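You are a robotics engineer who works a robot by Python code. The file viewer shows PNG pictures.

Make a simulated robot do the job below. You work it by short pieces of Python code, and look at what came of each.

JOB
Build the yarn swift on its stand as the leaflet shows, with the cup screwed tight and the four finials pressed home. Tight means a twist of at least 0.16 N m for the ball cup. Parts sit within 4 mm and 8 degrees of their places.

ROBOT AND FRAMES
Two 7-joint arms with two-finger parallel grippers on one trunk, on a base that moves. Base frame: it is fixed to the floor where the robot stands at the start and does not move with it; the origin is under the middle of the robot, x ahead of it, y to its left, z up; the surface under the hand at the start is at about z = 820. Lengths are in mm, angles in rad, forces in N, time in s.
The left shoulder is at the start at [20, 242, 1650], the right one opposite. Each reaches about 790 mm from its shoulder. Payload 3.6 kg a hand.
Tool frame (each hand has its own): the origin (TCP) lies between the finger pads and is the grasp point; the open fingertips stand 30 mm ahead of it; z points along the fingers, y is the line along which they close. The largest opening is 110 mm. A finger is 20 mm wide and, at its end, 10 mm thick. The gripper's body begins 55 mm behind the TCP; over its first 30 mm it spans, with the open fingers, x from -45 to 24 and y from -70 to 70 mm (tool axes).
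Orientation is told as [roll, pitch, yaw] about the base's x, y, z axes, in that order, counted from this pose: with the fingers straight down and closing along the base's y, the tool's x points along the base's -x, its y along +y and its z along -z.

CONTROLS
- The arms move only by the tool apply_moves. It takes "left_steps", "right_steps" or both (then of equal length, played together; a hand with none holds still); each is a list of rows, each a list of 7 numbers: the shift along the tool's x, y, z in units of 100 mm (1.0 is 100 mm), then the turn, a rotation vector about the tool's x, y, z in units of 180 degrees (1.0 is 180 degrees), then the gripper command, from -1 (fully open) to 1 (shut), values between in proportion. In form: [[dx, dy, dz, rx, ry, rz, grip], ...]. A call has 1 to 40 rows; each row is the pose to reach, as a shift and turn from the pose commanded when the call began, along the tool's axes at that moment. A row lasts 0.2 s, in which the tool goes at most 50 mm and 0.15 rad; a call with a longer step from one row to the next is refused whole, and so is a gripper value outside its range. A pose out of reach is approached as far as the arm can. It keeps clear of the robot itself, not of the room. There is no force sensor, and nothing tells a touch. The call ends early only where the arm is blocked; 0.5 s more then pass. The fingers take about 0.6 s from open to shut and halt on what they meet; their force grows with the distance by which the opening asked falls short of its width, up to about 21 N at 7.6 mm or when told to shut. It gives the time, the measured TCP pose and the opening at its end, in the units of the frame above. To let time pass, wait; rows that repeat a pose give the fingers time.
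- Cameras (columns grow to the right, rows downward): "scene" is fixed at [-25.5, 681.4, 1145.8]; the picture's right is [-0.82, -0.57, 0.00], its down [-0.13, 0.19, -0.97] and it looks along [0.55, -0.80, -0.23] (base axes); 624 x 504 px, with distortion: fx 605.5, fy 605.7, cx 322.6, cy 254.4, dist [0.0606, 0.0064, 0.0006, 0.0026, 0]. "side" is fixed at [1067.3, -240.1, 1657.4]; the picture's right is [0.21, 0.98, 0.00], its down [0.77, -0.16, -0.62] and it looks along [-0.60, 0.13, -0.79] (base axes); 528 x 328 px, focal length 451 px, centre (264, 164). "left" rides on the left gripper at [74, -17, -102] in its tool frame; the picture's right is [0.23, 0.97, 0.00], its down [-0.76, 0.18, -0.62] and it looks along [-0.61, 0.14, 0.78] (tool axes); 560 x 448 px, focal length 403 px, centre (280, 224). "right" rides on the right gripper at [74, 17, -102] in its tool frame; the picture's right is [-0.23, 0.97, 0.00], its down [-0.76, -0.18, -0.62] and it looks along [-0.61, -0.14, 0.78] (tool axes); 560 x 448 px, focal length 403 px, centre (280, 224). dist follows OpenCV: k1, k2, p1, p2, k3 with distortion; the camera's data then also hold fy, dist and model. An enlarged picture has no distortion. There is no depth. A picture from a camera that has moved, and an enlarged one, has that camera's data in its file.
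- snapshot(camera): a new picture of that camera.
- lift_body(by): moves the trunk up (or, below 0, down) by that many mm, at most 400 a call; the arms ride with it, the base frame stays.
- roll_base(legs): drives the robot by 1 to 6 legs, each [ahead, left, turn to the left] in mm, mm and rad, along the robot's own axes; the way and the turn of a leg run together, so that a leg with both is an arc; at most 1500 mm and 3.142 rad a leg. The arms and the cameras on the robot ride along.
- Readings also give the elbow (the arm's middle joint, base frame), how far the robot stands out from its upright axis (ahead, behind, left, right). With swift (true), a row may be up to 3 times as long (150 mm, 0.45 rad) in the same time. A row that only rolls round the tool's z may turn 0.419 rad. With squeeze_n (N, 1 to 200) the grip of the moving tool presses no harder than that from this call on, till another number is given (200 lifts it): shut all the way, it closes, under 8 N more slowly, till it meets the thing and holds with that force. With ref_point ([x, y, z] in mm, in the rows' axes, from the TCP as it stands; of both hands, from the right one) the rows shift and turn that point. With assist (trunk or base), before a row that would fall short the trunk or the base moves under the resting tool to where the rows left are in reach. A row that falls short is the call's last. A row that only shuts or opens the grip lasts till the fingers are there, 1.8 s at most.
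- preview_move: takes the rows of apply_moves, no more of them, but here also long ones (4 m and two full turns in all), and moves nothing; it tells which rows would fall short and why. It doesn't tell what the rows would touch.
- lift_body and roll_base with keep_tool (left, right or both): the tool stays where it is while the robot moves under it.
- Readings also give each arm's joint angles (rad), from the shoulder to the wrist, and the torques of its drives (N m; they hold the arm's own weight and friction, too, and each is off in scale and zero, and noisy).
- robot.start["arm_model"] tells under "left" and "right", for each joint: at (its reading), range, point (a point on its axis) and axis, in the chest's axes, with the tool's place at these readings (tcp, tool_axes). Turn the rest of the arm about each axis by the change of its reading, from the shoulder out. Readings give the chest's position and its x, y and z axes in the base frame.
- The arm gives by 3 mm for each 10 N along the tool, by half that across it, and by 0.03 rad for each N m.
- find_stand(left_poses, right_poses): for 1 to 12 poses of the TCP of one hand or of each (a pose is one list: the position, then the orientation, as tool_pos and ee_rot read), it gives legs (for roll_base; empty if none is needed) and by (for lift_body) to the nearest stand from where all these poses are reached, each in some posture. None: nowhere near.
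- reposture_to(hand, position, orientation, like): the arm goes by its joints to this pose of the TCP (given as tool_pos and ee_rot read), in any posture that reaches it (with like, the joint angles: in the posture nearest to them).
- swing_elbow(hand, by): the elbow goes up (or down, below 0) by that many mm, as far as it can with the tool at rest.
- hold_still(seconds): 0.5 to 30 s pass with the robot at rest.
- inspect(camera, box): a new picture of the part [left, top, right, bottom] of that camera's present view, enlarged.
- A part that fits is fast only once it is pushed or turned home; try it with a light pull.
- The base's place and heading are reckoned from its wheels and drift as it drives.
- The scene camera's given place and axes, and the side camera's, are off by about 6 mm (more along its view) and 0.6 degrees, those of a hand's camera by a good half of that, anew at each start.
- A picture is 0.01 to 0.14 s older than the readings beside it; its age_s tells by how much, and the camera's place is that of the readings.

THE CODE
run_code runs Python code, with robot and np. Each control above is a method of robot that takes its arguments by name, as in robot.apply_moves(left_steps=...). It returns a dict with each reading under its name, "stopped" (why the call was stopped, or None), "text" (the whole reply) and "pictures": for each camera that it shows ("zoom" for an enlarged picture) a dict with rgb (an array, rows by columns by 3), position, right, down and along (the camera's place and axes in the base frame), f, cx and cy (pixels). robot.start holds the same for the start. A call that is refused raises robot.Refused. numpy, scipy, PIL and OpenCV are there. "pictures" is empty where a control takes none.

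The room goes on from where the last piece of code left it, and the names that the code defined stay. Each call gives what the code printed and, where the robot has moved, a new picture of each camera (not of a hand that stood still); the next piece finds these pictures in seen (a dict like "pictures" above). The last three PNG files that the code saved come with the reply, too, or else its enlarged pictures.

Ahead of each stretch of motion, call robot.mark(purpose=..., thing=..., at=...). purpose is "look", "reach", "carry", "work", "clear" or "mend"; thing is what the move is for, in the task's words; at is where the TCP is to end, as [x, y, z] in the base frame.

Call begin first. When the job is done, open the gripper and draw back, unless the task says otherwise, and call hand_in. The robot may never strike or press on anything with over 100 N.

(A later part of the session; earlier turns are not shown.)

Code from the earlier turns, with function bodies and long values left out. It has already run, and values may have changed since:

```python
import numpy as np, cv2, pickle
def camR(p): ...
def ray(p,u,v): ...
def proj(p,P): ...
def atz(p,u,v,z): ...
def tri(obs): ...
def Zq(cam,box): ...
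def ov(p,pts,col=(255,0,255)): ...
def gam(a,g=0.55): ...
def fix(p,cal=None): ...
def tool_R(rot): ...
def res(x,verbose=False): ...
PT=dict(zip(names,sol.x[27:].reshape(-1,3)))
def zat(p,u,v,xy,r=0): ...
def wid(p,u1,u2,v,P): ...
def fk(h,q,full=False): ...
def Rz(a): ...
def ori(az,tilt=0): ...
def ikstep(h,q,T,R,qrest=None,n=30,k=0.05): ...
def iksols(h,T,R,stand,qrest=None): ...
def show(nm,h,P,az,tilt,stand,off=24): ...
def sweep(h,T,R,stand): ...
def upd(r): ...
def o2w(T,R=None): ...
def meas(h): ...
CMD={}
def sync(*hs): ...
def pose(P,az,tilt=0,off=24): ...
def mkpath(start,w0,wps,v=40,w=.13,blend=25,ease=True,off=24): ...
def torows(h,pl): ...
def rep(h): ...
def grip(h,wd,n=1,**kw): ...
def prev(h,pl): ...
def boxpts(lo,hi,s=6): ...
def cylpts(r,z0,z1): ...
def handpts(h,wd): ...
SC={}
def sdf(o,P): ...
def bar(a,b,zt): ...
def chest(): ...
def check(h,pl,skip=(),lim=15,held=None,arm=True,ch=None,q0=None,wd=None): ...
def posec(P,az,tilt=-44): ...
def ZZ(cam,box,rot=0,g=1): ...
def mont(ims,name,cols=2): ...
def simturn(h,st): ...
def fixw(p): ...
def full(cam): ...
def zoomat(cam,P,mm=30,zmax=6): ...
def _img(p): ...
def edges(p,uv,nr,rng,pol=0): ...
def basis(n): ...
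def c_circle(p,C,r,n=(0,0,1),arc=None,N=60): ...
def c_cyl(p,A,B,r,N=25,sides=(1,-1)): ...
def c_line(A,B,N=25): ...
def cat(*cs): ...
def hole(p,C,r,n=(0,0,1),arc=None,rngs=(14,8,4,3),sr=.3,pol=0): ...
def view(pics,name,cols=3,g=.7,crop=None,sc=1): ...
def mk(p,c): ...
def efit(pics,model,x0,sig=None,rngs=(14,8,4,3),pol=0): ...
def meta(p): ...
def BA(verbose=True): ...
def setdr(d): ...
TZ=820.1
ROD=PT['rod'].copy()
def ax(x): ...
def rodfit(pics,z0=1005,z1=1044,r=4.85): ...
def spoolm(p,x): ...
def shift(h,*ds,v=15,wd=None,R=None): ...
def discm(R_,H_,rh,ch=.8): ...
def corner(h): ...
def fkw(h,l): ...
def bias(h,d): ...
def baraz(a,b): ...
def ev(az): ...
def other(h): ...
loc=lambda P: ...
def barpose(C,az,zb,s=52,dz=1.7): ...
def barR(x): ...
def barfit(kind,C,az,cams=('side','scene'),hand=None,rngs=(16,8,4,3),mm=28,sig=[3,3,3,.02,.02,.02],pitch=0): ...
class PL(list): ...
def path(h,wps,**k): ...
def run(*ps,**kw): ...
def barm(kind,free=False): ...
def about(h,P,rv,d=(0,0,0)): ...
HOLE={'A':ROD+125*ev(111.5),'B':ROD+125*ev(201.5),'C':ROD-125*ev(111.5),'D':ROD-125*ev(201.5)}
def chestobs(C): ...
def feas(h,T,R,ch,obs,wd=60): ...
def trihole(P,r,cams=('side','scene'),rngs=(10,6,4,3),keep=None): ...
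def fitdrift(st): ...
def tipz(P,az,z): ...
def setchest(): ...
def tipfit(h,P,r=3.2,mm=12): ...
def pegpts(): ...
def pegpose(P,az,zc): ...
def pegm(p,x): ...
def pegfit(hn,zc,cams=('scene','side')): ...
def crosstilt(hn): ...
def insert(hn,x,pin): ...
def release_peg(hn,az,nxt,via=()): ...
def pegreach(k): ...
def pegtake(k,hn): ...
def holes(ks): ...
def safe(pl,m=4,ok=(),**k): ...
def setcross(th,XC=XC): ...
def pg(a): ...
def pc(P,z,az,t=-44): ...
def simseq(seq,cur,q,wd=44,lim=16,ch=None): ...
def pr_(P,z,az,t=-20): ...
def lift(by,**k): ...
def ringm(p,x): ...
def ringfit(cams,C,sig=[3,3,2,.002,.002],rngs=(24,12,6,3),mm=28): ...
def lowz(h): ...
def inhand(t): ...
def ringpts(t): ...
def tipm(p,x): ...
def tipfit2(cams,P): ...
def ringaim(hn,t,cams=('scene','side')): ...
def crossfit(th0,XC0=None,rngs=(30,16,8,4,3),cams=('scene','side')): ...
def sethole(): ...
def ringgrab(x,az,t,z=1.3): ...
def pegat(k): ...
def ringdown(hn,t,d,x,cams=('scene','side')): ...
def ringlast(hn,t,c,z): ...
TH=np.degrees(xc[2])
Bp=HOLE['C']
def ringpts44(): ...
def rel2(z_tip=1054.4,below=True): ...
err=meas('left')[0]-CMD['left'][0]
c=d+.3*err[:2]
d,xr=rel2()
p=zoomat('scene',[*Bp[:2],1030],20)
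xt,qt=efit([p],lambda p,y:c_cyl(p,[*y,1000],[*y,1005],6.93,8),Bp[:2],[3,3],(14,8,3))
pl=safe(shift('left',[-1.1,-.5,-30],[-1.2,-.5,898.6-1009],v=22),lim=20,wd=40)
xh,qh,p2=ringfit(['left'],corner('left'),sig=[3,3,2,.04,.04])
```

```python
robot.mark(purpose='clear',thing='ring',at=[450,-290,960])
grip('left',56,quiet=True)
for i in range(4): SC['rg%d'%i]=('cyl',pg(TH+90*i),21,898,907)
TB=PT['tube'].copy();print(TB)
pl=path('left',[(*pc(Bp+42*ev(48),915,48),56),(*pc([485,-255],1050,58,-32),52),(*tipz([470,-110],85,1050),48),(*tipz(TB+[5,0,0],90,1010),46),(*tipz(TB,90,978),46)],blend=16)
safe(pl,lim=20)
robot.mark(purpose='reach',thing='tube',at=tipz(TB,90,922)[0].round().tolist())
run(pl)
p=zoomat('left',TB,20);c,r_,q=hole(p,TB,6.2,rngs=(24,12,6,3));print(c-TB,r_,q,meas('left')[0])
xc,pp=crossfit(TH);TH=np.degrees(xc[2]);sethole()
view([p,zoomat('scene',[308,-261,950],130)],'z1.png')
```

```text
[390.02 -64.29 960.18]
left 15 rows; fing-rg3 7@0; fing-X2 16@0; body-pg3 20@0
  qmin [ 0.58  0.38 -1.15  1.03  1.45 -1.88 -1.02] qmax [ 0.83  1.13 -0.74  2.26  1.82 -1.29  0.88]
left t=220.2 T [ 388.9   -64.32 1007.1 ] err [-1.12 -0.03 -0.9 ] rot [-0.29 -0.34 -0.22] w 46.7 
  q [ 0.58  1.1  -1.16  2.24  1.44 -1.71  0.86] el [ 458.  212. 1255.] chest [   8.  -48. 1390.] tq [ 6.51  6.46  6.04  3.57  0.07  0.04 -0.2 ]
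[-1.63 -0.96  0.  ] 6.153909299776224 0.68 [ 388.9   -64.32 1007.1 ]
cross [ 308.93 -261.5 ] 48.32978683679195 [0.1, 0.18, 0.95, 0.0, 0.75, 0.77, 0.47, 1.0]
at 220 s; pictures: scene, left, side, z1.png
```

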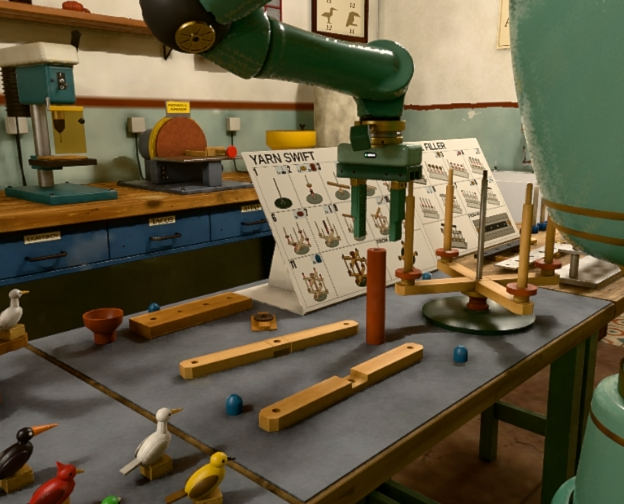

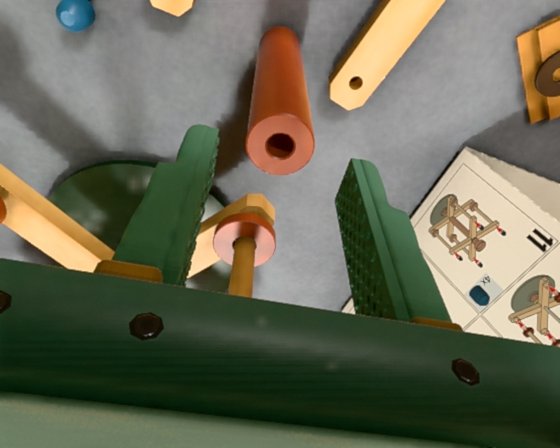

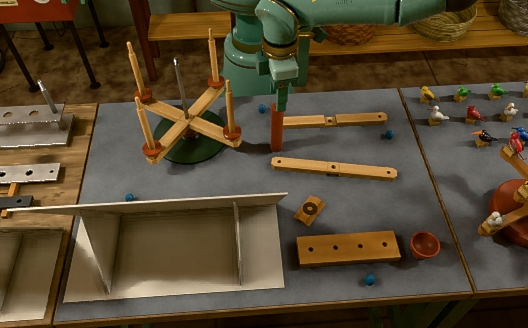

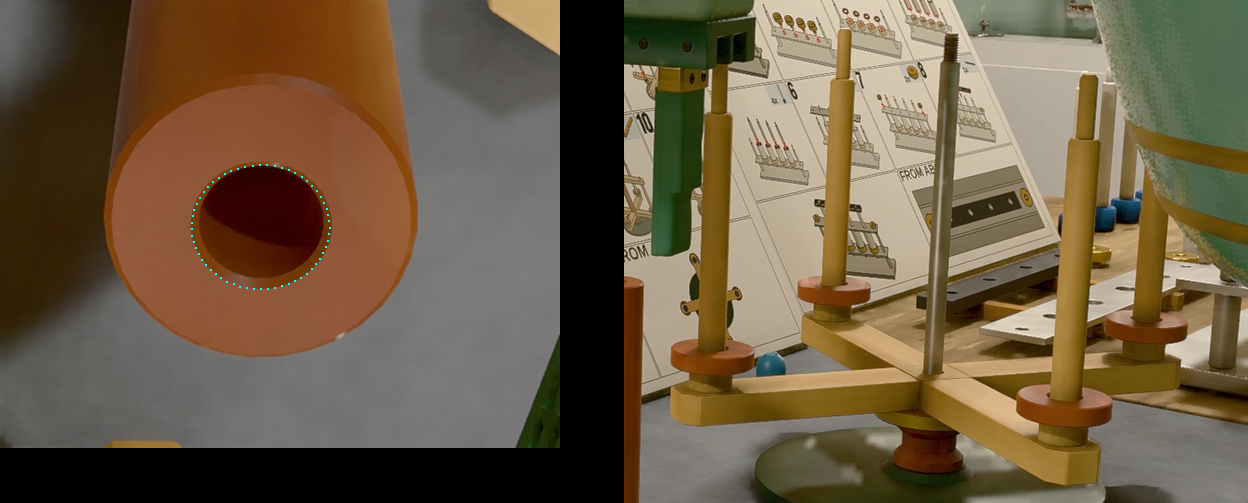

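```python
d=.8*(c[:2]-meas('left')[0][:2])
run(shift('left',[*d,-10],[*d,-55.5],v=20,wd=42),quiet=True);grip('left',0);del SC['tube']
tubepts=cylpts(14,-8,132)
def tubepose(P,zb,az=90): return tipz(P,az,zb+102)
pl=path('left',[tubepose(TB,880),tubepose([365,-130],1020),tubepose([318,-235],1092),tubepose(ROD,1088),tubepose(ROD,1072)],blend=16)
safe(pl,held=tubepts,lim=25,ok=('table',),wd=28);print(prev('left',pl))
```

```text
left t=222.0 T [390.31 -64.89 953.4 ] err [0.7  0.14 0.9 ] rot [-0.29 -0.29 -0.33] w 27.6 
  q [ 0.5   1.03 -1.18  2.09  1.28 -1.58  0.76] el [ 447.  207. 1232.] chest [   8.  -48. 1390.] tq [ 5.65  6.43  5.56  3.84 -0.01 -0.01 -0.18]
left 11 rows; held-table 8@0; held-rod 14@10; held-pg0 19@6; held-D1 25@0
  qmin [ 0.53  0.45 -1.3   1.98  1.35 -2.28  0.8 ] qmax [ 1.41  1.1  -1.14  2.34  2.32 -1.64  1.57]
every row is in reach
at 222 s; pictures: scene, left, side
```

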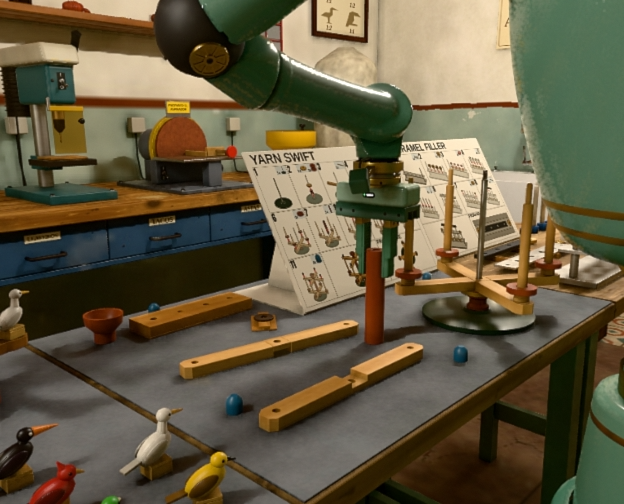

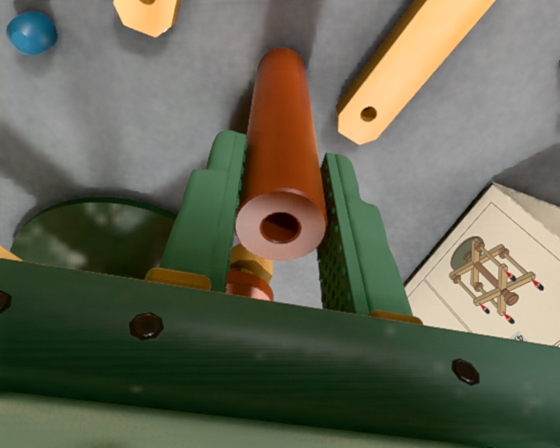

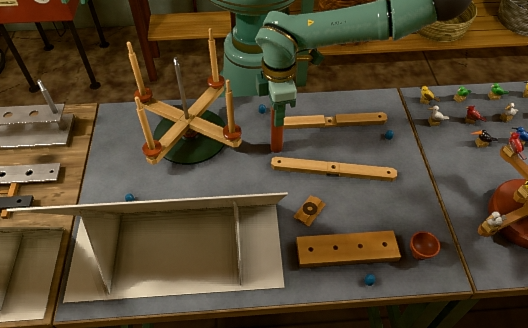

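```python
robot.mark(purpose='carry',thing='tube',at=tubepose(ROD,886)[0].round().tolist())
pl=path('left',[tubepose(TB,890),tubepose([358,-115],1030),tubepose([316,-235],1092),tubepose(ROD,1088),tubepose(ROD,1072)],blend=16)
run(safe(pl,held=tubepts,lim=25,ok=('table',),wd=28))
def tubem(p,x):
    n=ax(x);C=x[:3];return cat(c_cyl(p,C+n*4,C+n*95,13.9,30),c_circle(p,C+n*.7,13.9,n,(-70,70),20))
def tubefit(zb):
    pp=[zoomat(c,[*ROD[:2],z],10) for c in('scene','side') for z in(zb,zb+70)];pp=[p for p in pp if p is not None]
    x,q=efit(pp,tubem,[*ROD[:2],zb,0,0],[3,3,3,.02,.02],(20,10,5,3));print('tube',x[:3],np.degrees(x[3:]),q);return x,pp
x,pp=tubefit(1072);xr,qr=rodfit([pp[0],pp[2]],1025,1044);print(xr,qr);view(pp,'z1.png',cols=4,sc=.7)
```

```text
left 12 rows; held-table 7@0; held-rod 14@11; held-D1 25@0
  qmin [ 0.53  0.45 -1.29  1.98  1.35 -2.28  0.8 ] qmax [ 1.41  1.1  -1.14  2.4   2.34 -1.63  1.58]
left t=224.9 T [ 307.79 -260.61 1204.  ] err [-0.51  0.89 -0.  ] rot [-0.29 -0.29 -0.22] w 27.4 
  q [ 1.39  0.45 -1.31  1.98  2.27 -2.25  1.55] el [ 477.  -34. 1332.] chest [   9.  -48. 1387.] tq [12.51  0.07  8.26  1.   -0.07  0.08 -0.2 ]
tube [ 308.99 -260.2  1071.82] [-0.26 -0.02] [0.72, 0.66, 0.66, 0.7]
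[ 308.43 -261.4     4.84] [0.96, 1.0]
at 225 s; pictures: scene, left, side, z1.png
```

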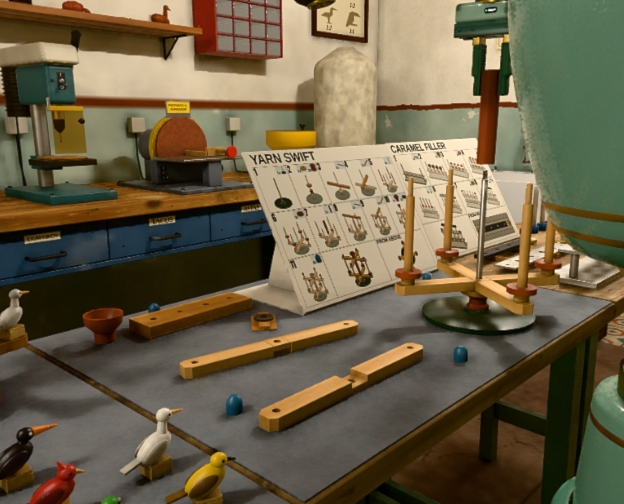

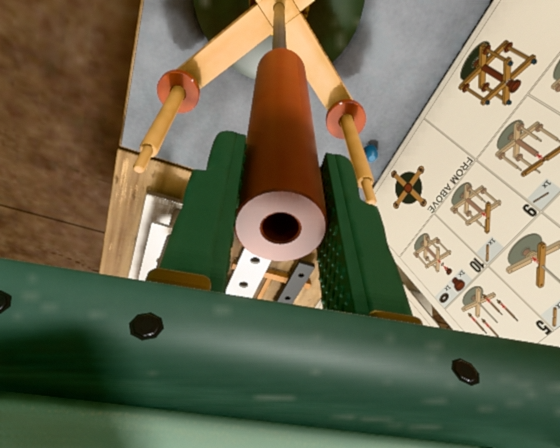

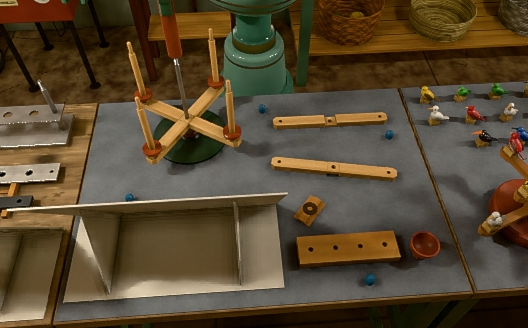

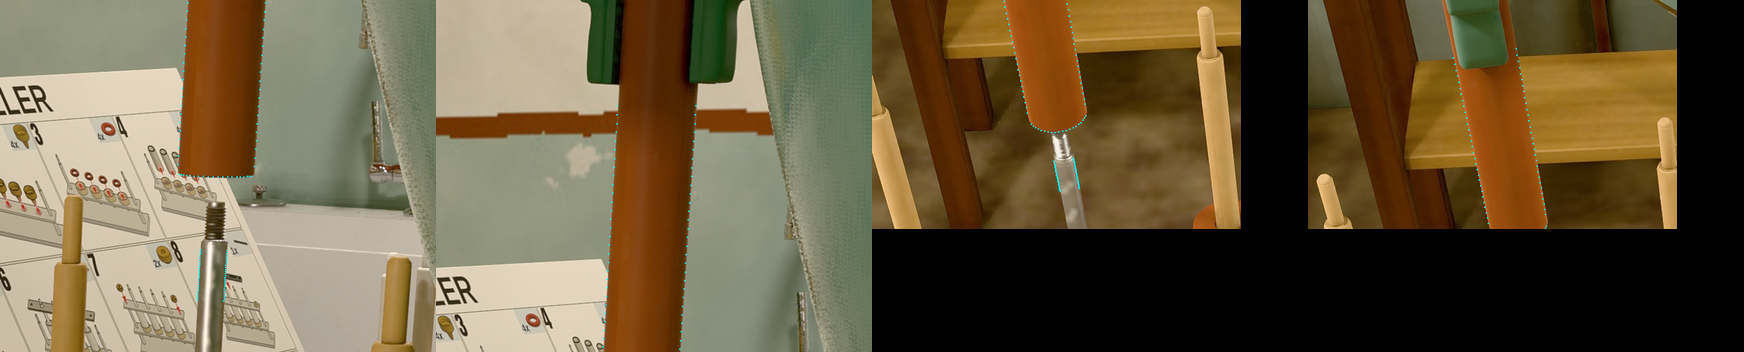

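```python
run(shift('left',[-.4,-1.0,-5],[-.4,-1.0,-55],v=14),quiet=True)
x,pp=tubefit(1017);mid=x[:3]+60*ax(x);c=np.array([308.35,-261.4])-mid[:2];print(c)
assert abs(x[2]-1017)<2.5 and np.abs(c).max()<1.6
run(shift('left',[*(.7*c),-10],[*(.7*c),900-x[2]],v=26),quiet=True)
x,pp=tubefit(900);mid=x[:3]+70*ax(x);c=np.array([308.3,-261.4])-mid[:2];print(c);view(pp,'z1.png',cols=4,sc=.7)
assert abs(x[2]-900)<2.5 and np.abs(c).max()<1.6
run(shift('left',[*(.6*c),886.2-x[2]],v=7))
x,pp=tubefit(886);view(pp,'z1.png',cols=4,sc=.7)
```

```text
tube [ 308.69 -260.75 1016.16] [-0.15 -0.01] [0.71, 0.68, 0.8, 0.74]
[-0.18 -0.65]
tube [ 308.32 -261.43  901.83] [-0.17 -0.09] [0.74, 0.78, 0.84, 0.95]
[0.19 0.15]
left t=228.9 T [ 306.73 -262.73 1018.  ] err [-1.15  0.13  0.8 ] rot [-0.17 -0.23 -0.33] w 27.4 
  q [ 0.85  0.41 -1.25  1.79  1.6  -2.08  1.19] el [ 422.    2. 1193.] chest [   8.  -47. 1389.] tq [11.84 -0.59  6.7   4.37 -0.1   0.13 -0.12]
tube [ 308.59 -261.67  885.67] [-0.09 -0.25] [0.75, 0.72, 0.81, 0.93]
at 229 s; pictures: scene, left, side, z1.png
```

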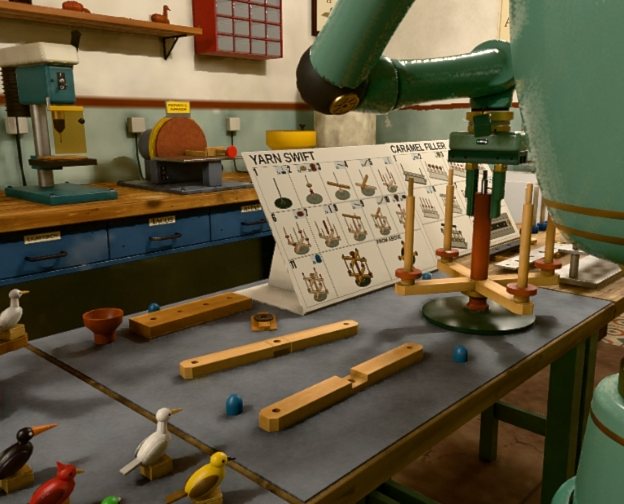

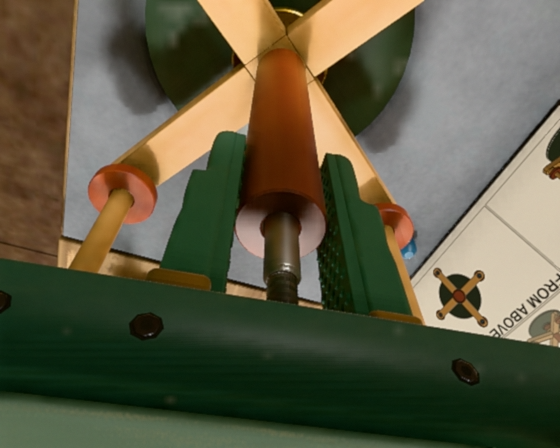

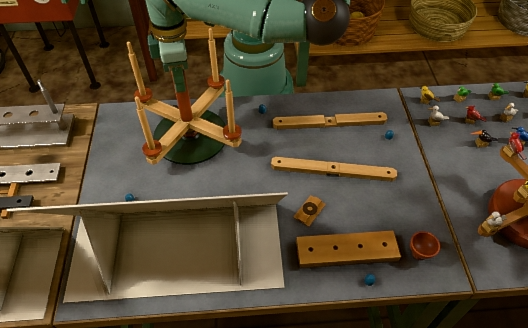

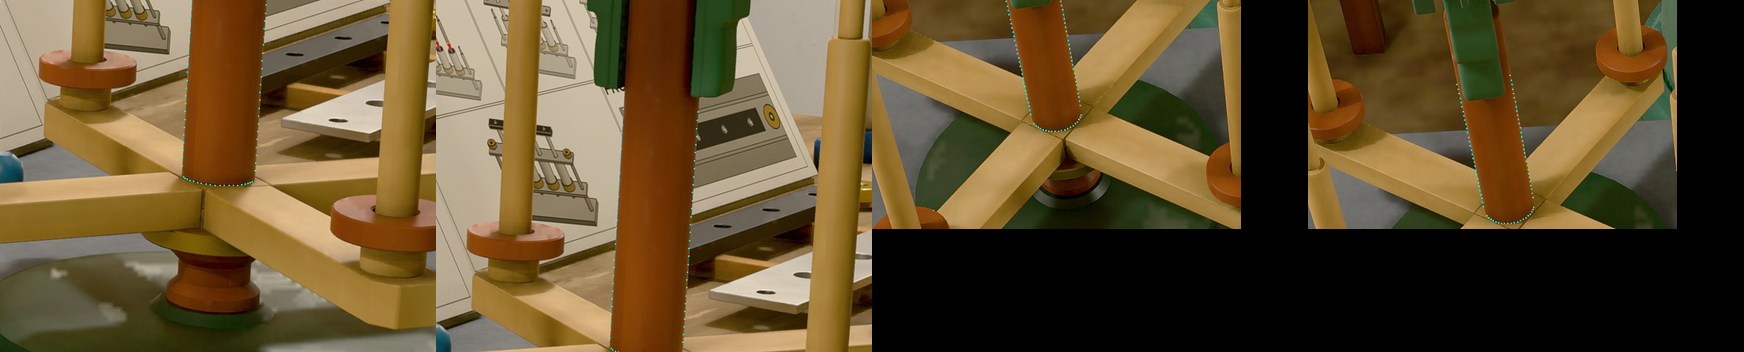

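```python
SC['tube']=('cyl',ROD,14,886,1026)
robot.mark(purpose='clear',thing='tube',at=[315,-225,1110])
grip('left',48,quiet=True)
PT['U2r']=np.array([319.5,-37.8,836.1]);azU=baraz('U2l','U2r');cU=(PT['U2l']+PT['U2r'])/2
x,pics=barfit('U',[*cU[:2],820.7],azU,sig=[2,2,1,.02,.002,.002]);cU=x[:3];azU=np.degrees(x[3])
def barpose2(C,az,zb,s): return tipz(np.array([C[0],C[1],0])+s*ev(az),az,zb+1.6)
T,R=CMD['left']
pl=path('left',[(T+24*ev(90)+[0,0,50],R,48),(T+[15,70,78],R,48),(*tipz([380,-40],86,1000),46),(*barpose2(cU+[4,-8,0],azU,905,24),46),(*barpose2(cU,azU,852,24),46)],blend=14)
safe(pl,lim=20)
robot.mark(purpose='reach',thing='upper notch-up arm',at=barpose2(cU,azU,TZ,24)[0].round().tolist())
run(pl)
p=zoomat('left',[*cU[:2],828],25);c,r_,q=hole(p,[*cU[:2],828.1],5.5,rngs=(20,10,5,3));print(c,r_,q);view([p],'z1.png',sc=.7)
```

```text
bar [338.39  86.24 820.62] [81.34 -0.04 -0.02] [0.42, 0.61, 0.45, 0.45, 0.52, 0.37]
left 14 rows; fing-tube 10@0; fing-pg0 14@4; body-rod 17@0; fing-rod 19@0
  qmin [ 0.    0.44 -1.26  1.86  0.68 -2.2   0.57] qmax [ 0.97  1.43 -1.05  2.38  1.88 -1.01  1.41]
left t=232.8 T [342.73 110.18 881.4 ] err [ 0.73  0.21 -2.2 ] rot [-0.15 -0.21 -0.33] w 46.5 
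  q [ 0.04  1.31 -1.27  2.11  0.67 -1.    0.58] el [ 426.  294. 1283.] chest [   8.  -47. 1388.] tq [ 0.99  8.44  3.08  3.43 -0.07 -0.12 -0.13]
[338.14  87.07 828.1 ] 5.483598916675889 1.0
at 233 s; pictures: scene, left, side, z1.png
```

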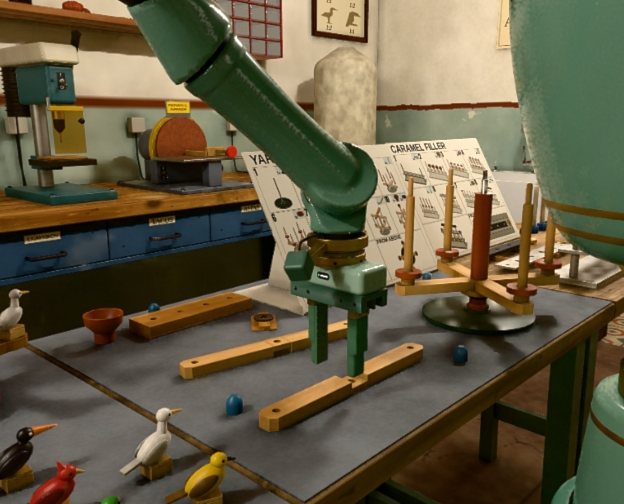

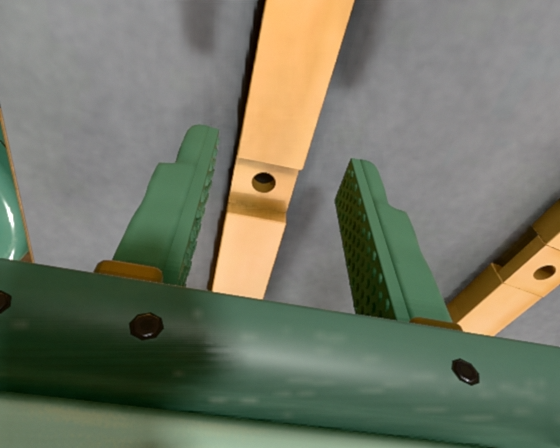

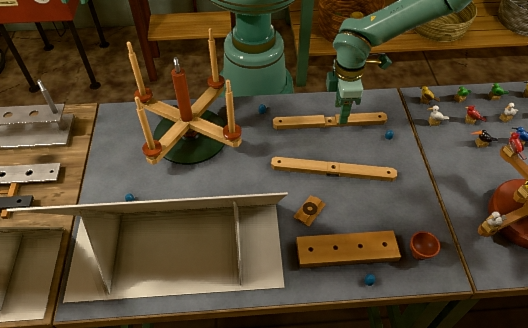

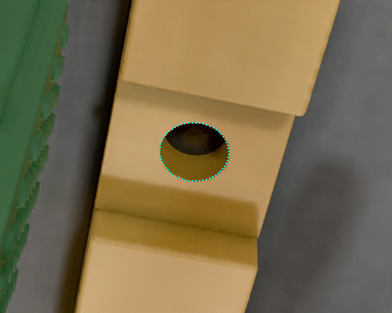

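```python
TIP={};pp=[]
for k in 'DABC':
    xt,qt,p1=tipfit2(('scene','side'),HOLE[k]);TIP[k]=xt;pp+=p1
view(pp,'z1.png',cols=4,sc=.6)
for a,b in['DB','AC']:
    d=TIP[a]-TIP[b];print(a,b,np.linalg.norm(d[:2]),np.degrees(np.arctan2(d[1],d[0])),(TIP[a]+TIP[b])/2)
run(path('left',[(*barpose2(cU+[-.3,0,0],azU,TZ+.9,24),44)],v=15),quiet=True);print(lowz('left'));grip('left',0)
T,R=CMD['left'];HB=(boxpts([-141,-14,0],[141,14,16])@Rz(np.radians(azU)).T+[*cU[:2],TZ]-T)@R;del SC['U2']
AZ=np.degrees(np.arctan2(*(TIP['D']-TIP['B'])[1::-1]))
pl=path('left',[barpose2(cU+[5,0,0],azU,880,24),barpose2([440,30],72,1000,24),barpose2([430,-90],60,1092,24),barpose2(ROD+[8,10,0],AZ,1090,24),barpose2(ROD,AZ,1070,24)],blend=16)
safe(pl,held=HB,lim=25,ok=('table',),wd=28)
```

```text
tip ('scene', 'side') [ 389.93 -167.08 1054.27] [0.95, 1.0]
tip ('scene', 'side') [ 215.35 -177.39 1054.51] [1.0, 0.98]
tip ('scene', 'side') [ 225.53 -355.15 1054.17] [0.31, 0.98]
tip ('scene', 'side') [ 400.3  -344.99 1054.08] [0.97, 0.94]
D B 249.79548318492334 48.840039942118956 [ 307.73 -261.12 1054.22]
A C 249.59647312722404 137.81653970229848 [ 307.82 -261.19 1054.29]
820.8604801041065
left t=234.5 T [341.57 108.35 850.7 ] err [-0.13 -1.61 -1.9 ] rot [-0.26 -0.19 -0.44] w 27.4 
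  q [ 0.03  1.23 -1.28  1.99  0.64 -0.95  0.55] el [ 418.  287. 1259.] chest [   8.  -47. 1388.] tq [ 1.66  9.53  2.84  3.44  0.04 -0.12 -0.18]
left 16 rows; held-pg0 -3@7; held-table 7@0; held-rod 8@15; fing-table 10@0; held-pg2 15@15; fing-rod 18@15
  qmin [ 0.04  0.49 -1.27  1.97  0.68 -2.32  0.13] qmax [ 1.02  1.58 -0.87  2.32  2.03 -0.99  0.72]
Traceback (most recent call last):
  File "code109", line 12, in <module>
    safe(pl,held=HB,lim=25,ok=('table',),wd=28)
    ~~~~^^^^^^^^^^^^^^^^^^^^^^^^^^^^^^^^^^^^^^^
  File "code67", line 6, in safe
    assert not bad,bad
           ^^^^^^^
AssertionError: {('held', 'pg0'): (np.float64(-3.041319605962838), 7)}
at 235 s; pictures: scene, left, side, z1.png
```

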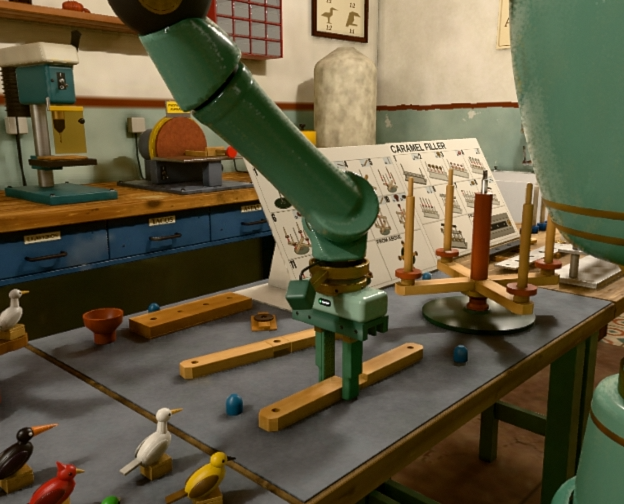

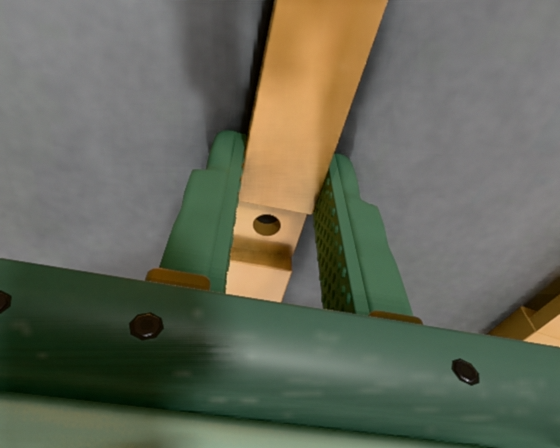

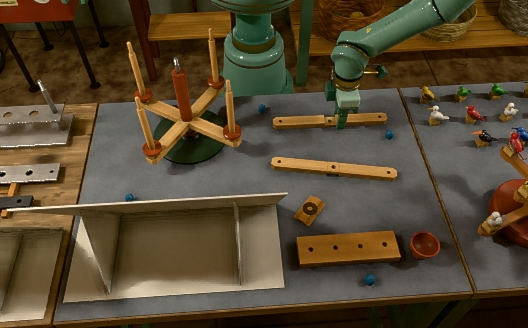

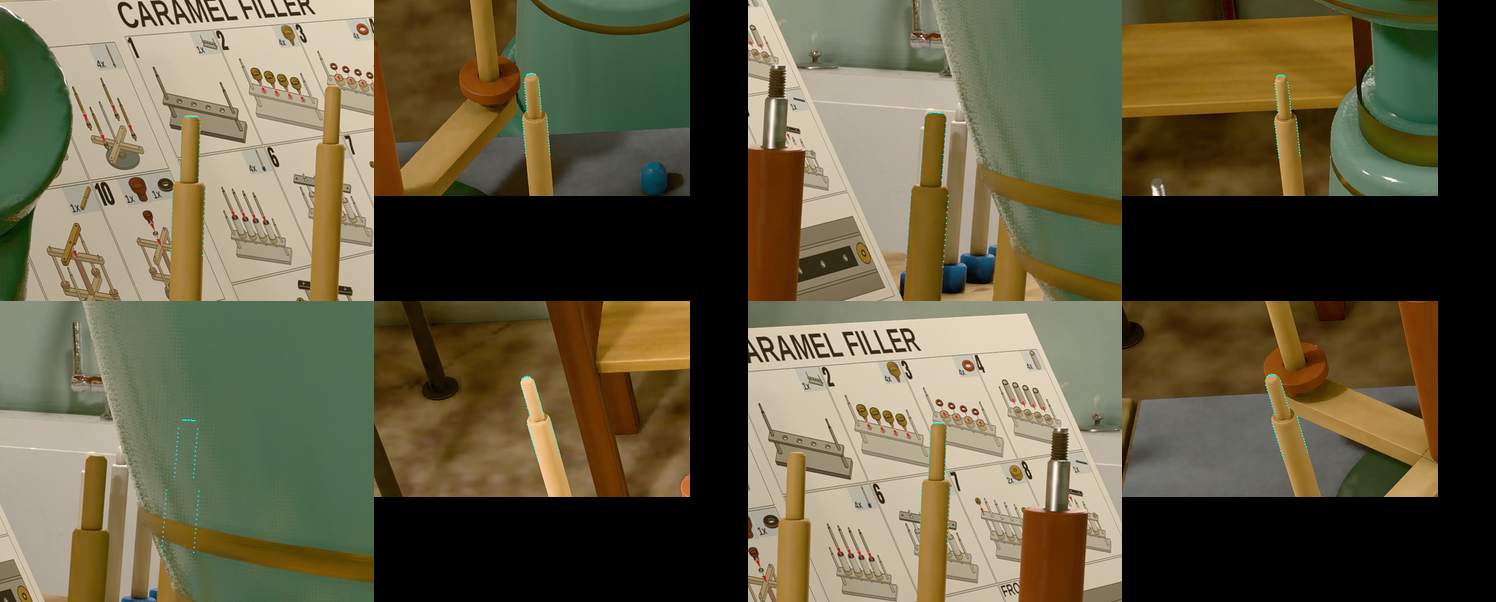

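```python
MC=(TIP['D']+TIP['B'])/2*.5+np.r_[308.4,-261.4,0]*.5
robot.mark(purpose='carry',thing='upper notch-up arm',at=barpose2(MC,AZ,1026,24)[0].round().tolist())
pl=path('left',[barpose2(cU+[5,0,0],azU,880,24),barpose2([455,50],70,1010,24),barpose2([465,-10],60,1100,24),barpose2(MC+[10,12,0],AZ,1094,24),barpose2(MC,AZ,1070,24)],blend=16)
run(safe(pl,held=HB,lim=25,ok=('table',),wd=28))
x,pics=barfit('U',[*MC[:2],1070],AZ,sig=[3,3,3,.02,.02,.002],rngs=(20,10,5,3));view(pics,'z1.png',cols=3,sc=.7)
p=zoomat('left',x[:3]+[0,0,8],25);c,r_,q=hole(p,x[:3]+[0,0,7.6],5.5,rngs=(20,10,5,3));print(c,r_,q)
```

```text
left 18 rows; held-table 7@0; held-rod 8@17; fing-table 9@0; held-pg0 15@17; held-pg2 15@17; fing-rod 18@17
  qmin [ 0.04  0.47 -1.27  1.97  0.67 -2.39 -0.06] qmax [ 0.98  1.68 -0.71  2.32  2.07 -0.99  0.75]
left t=238.6 T [ 323.73 -242.88 1103.  ] err [-0.13  0.31  1.4 ] rot [-0.45  0.09 -0.08] w 27.4 
  q [ 0.97  0.49 -1.16  1.99  1.94 -2.32  0.7 ] el [ 450.    8. 1231.] chest [   8.  -48. 1389.] tq [12.04  0.21  6.71  3.36  0.13 -0.01 -0.12]
bar [ 308.62 -260.96 1072.02] [49.06  0.3  -0.08] [0.41, 0.45, 0.39, 0.16, 0.36, 0.24]
[ 308.18 -260.27 1079.62] 5.511405106526011 1.0
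at 239 s; pictures: scene, left, side, z1.png
```

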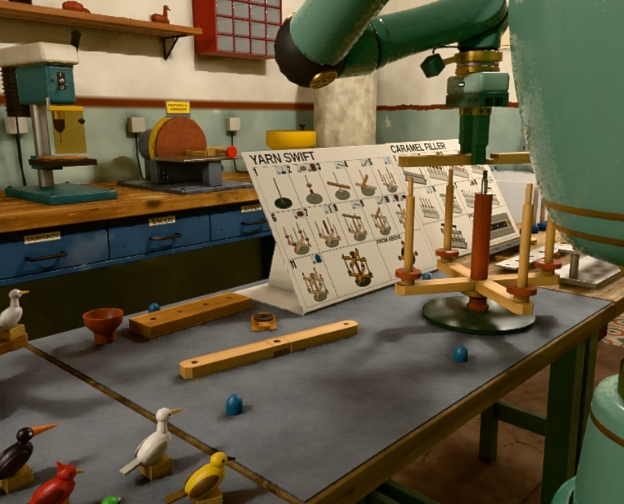

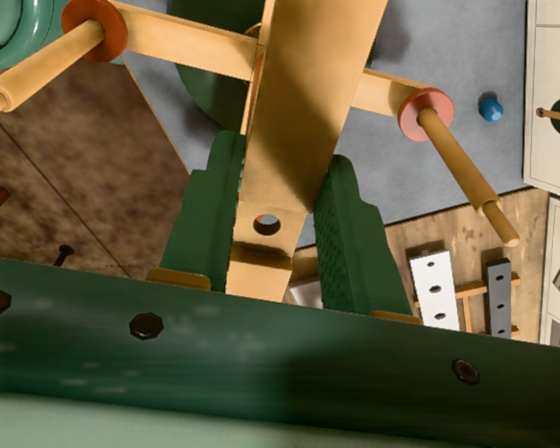

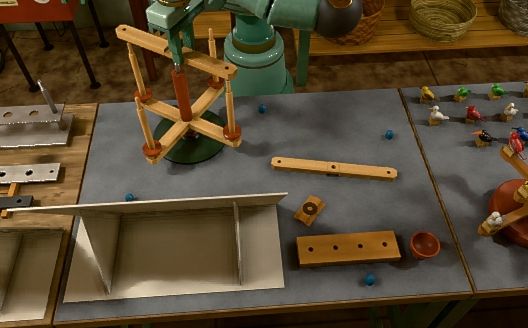

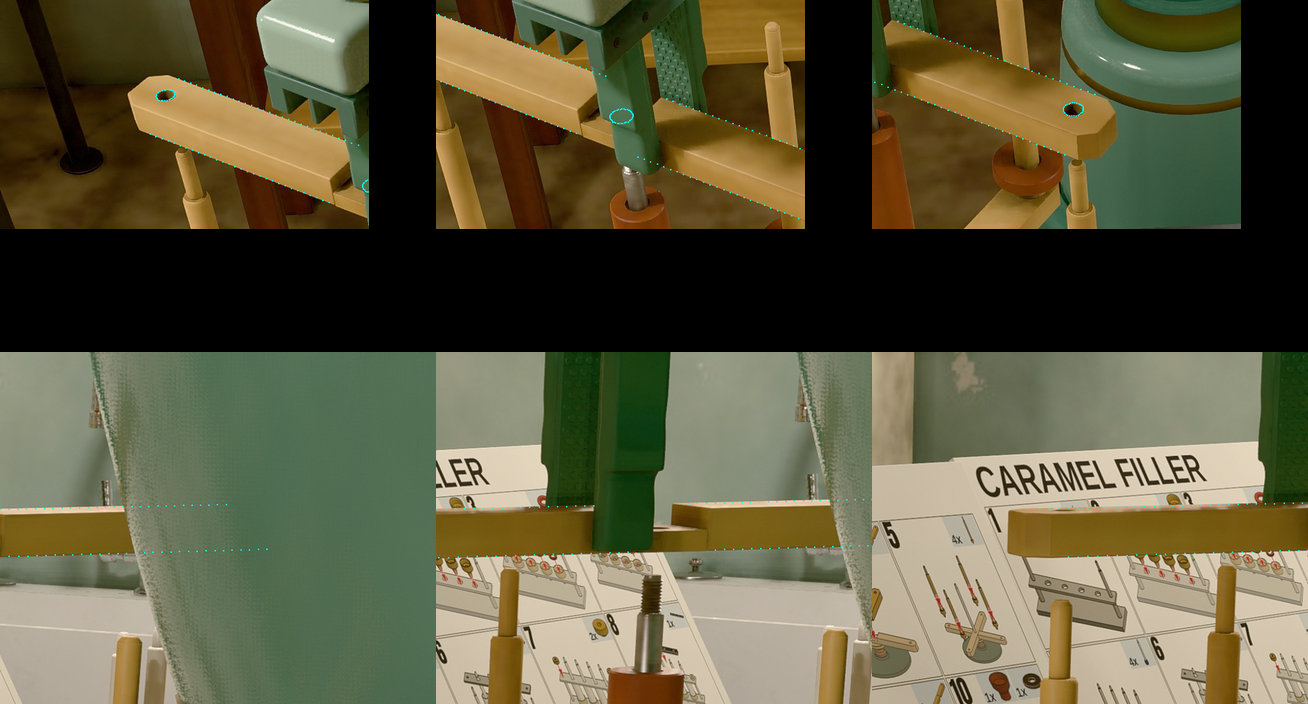

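```python
def barcorr(x,C,az,dz,gain=1.,pitch=True):
    Rb=barR(x);rv=np.array([0,0,np.radians(az)-x[3]])-(Rb[:,1]*x[4] if pitch else 0);d=np.r_[(np.array(C[:2])-x[:2])*gain,0]
    print('corr',d,np.degrees(rv))
    g1=about('left',x[:3],rv*gain,d+[0,0,max(dz*.3,-3)]);g2=about('left',x[:3],rv*gain,d+[0,0,dz]);return g1,g2
def endoff(x,a,b):
    R=barR(x);print('ends-tips',(x[:3]+R@[125,0,0]-TIP[a]),(x[:3]-R@[125,0,0]-TIP[b]))
run(path('left',barcorr(x,MC,AZ,1057.5-x[2],.85),v=6,blend=1),quiet=True)
x,pics=barfit('U',[*MC[:2],1057.5],AZ,sig=[3,3,3,.02,.02,.002],rngs=(14,8,5,3));endoff(x,'D','B');view(pics[:3]+pics[4:]+[zoomat('left',x[:3]+[0,0,8],18)],'z1.png',cols=3,sc=.7)
```

```text
corr [-0.47 -0.25  0.  ] [ 0.22 -0.19 -0.22]
bar [ 308.64 -261.   1057.28] [49.09 -0.38 -0.14] [0.4, 0.46, 0.38, 0.24, 0.58, 0.29]
ends-tips [0.56 0.55 3.83] [ 1.26 -0.32  2.28]
at 240 s; pictures: scene, left, side, z1.png
```

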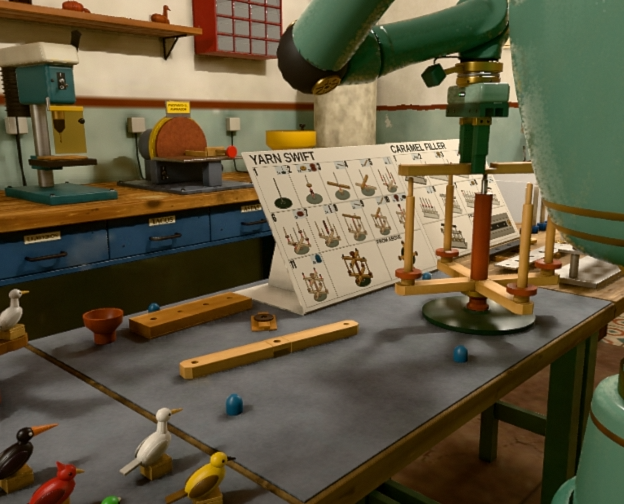

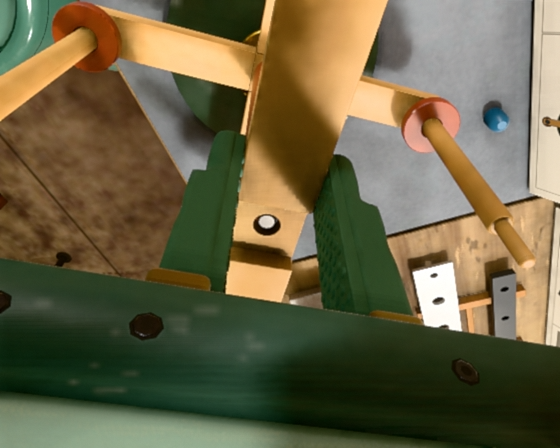

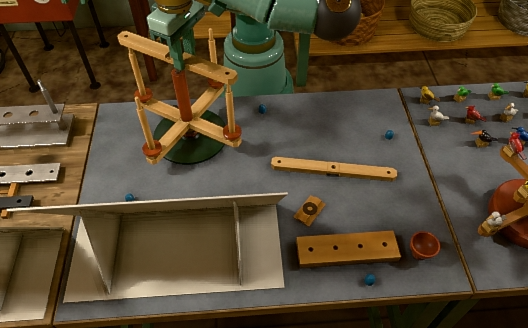

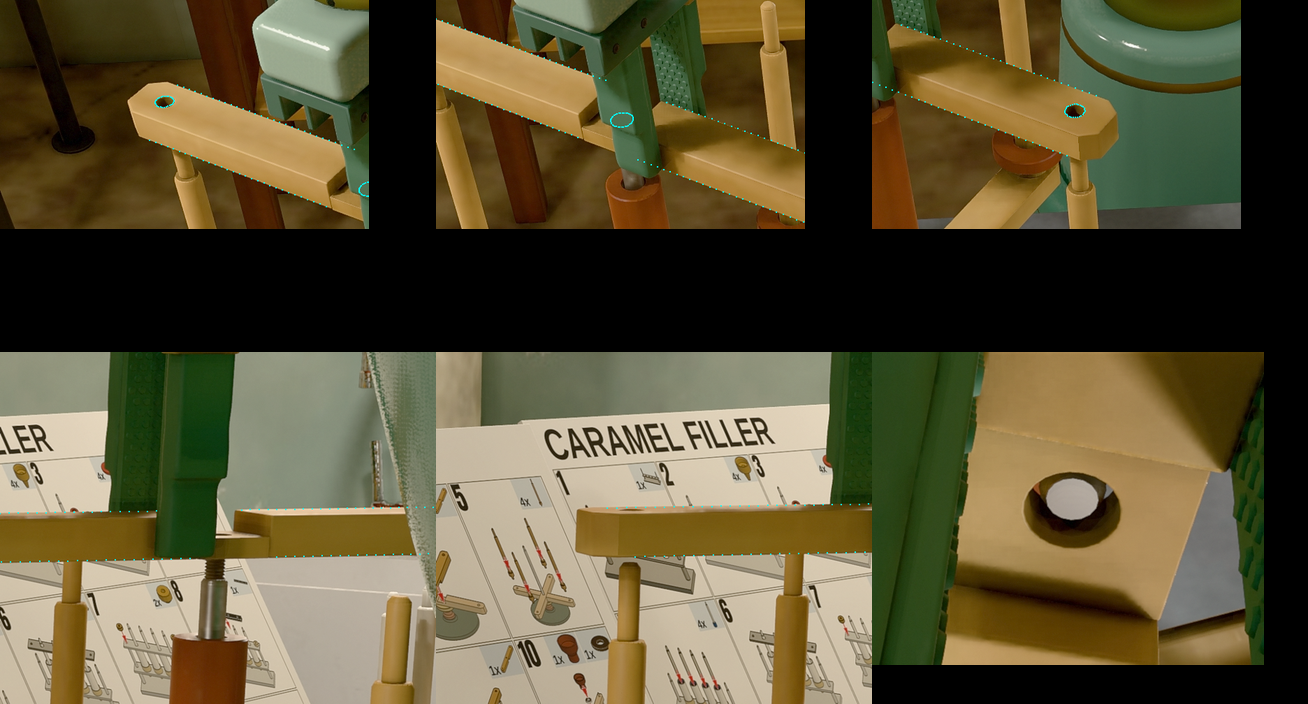

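```python
x_=x.copy();x_[4]*=.5
run(path('left',barcorr(x_,MC,AZ,1048.5-x[2],.9),v=3,blend=1),quiet=True)
x,pics=barfit('U',[*MC[:2],1048.5],AZ,sig=[3,3,3,.02,.02,.002],rngs=(14,8,5,3));endoff(x,'D','B');crosstilt('D')
view(pics[:3]+pics[4:]+[zoomat('left',x[:3]+[0,0,8],18)],'z1.png',cols=3,sc=.7)
```

```text
corr [-0.52 -0.23  0.  ] [-0.14  0.12 -0.25]
bar [ 308.38 -260.47 1048.26] [48.62  0.08 -0.14] [0.41, 0.45, 0.39, 0.35, 0.57, 0.38]
ends-tips [ 1.08  0.4  -6.18] [ 0.22  0.88 -5.74]
bar [ 308.38 -260.99  870.5 ] [48.69 -0.01 -0.47] [0.37, 0.61, 0.39, 0.16, 0.33, 0.23]
at 241 s; pictures: scene, left, side, z1.png
```

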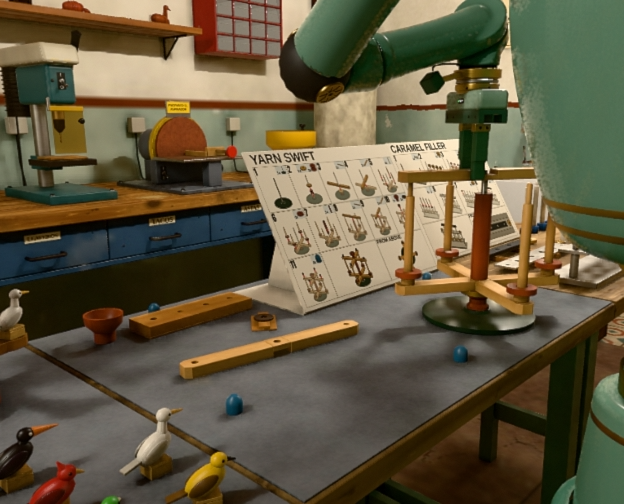

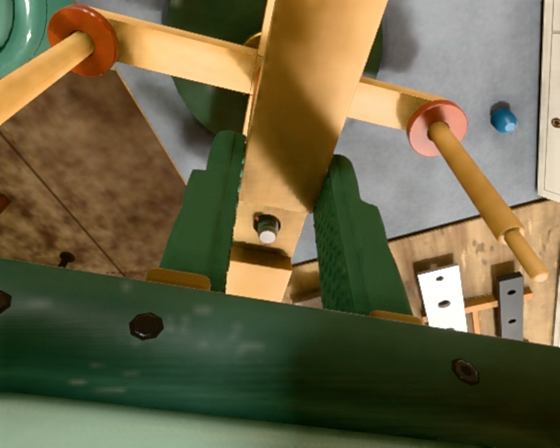

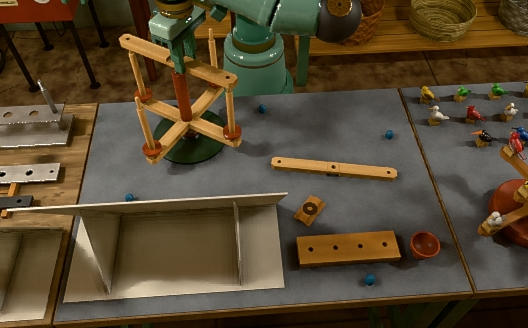

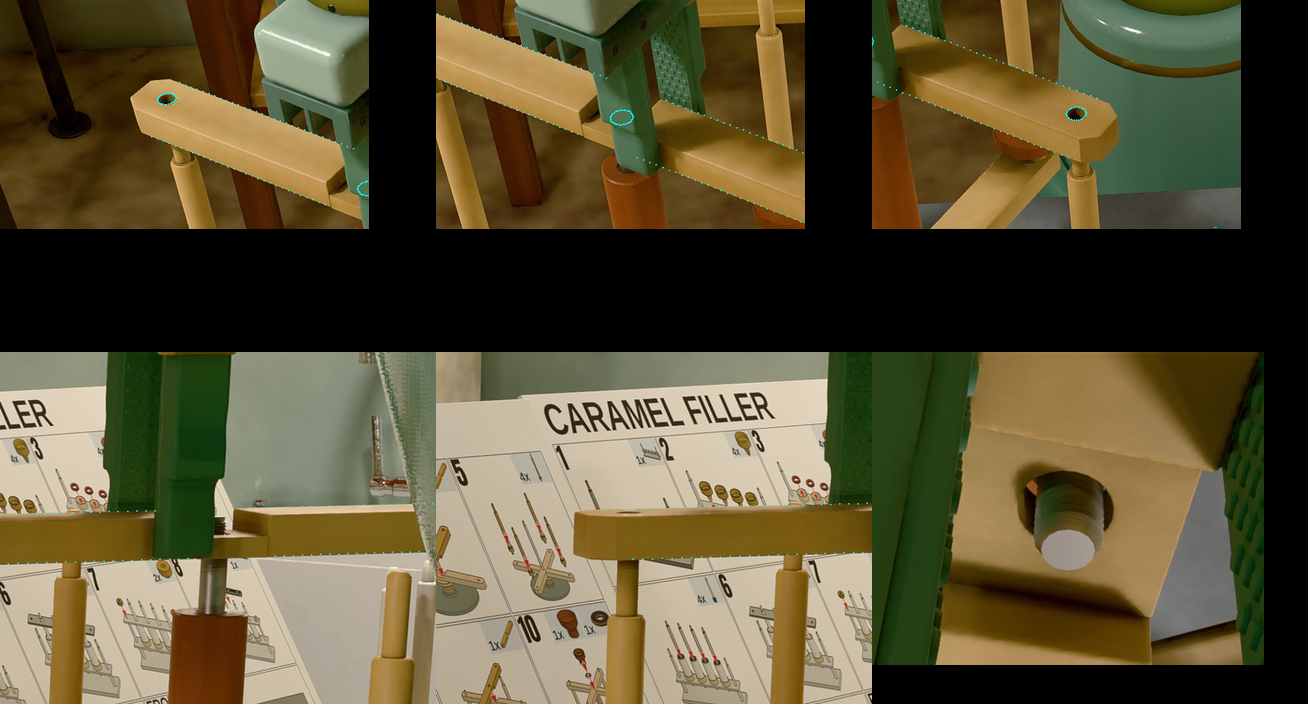

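```python
run(shift('left',[0,-.8,-1.5],[0,-.8,-8],[0,-.8,1026.2-x[2]],v=5))
x,pics=barfit('U',[*MC[:2],1026.3],AZ,sig=[3,3,3,.02,.02,.002],rngs=(14,8,5,3));endoff(x,'D','B')
view(pics[:3]+pics[4:]+[zoomat('left',x[:3]+[0,0,8],18)],'z1.png',cols=3,sc=.7)
```

```text
left t=242.3 T [ 322.48 -245.21 1057.9 ] err [-0.49 -0.6   1.63] rot [-0.26  0.08 -0.18] w 27.4 
  q [ 0.83  0.46 -1.13  1.92  1.76 -2.27  0.57] el [ 432.   20. 1197.] chest [   8.  -47. 1390.] tq [11.31 -0.56  6.21  3.61  0.08 -0.02 -0.13]
bar [ 308.4  -261.52 1026.55] [48.58  0.1  -0.13] [0.32, 0.45, 0.33, 0.33, 0.56, 0.42]
ends-tips [  1.17  -0.7  -27.93] [  0.18  -0.11 -27.4 ]
at 242 s; pictures: scene, left, side, z1.png
```

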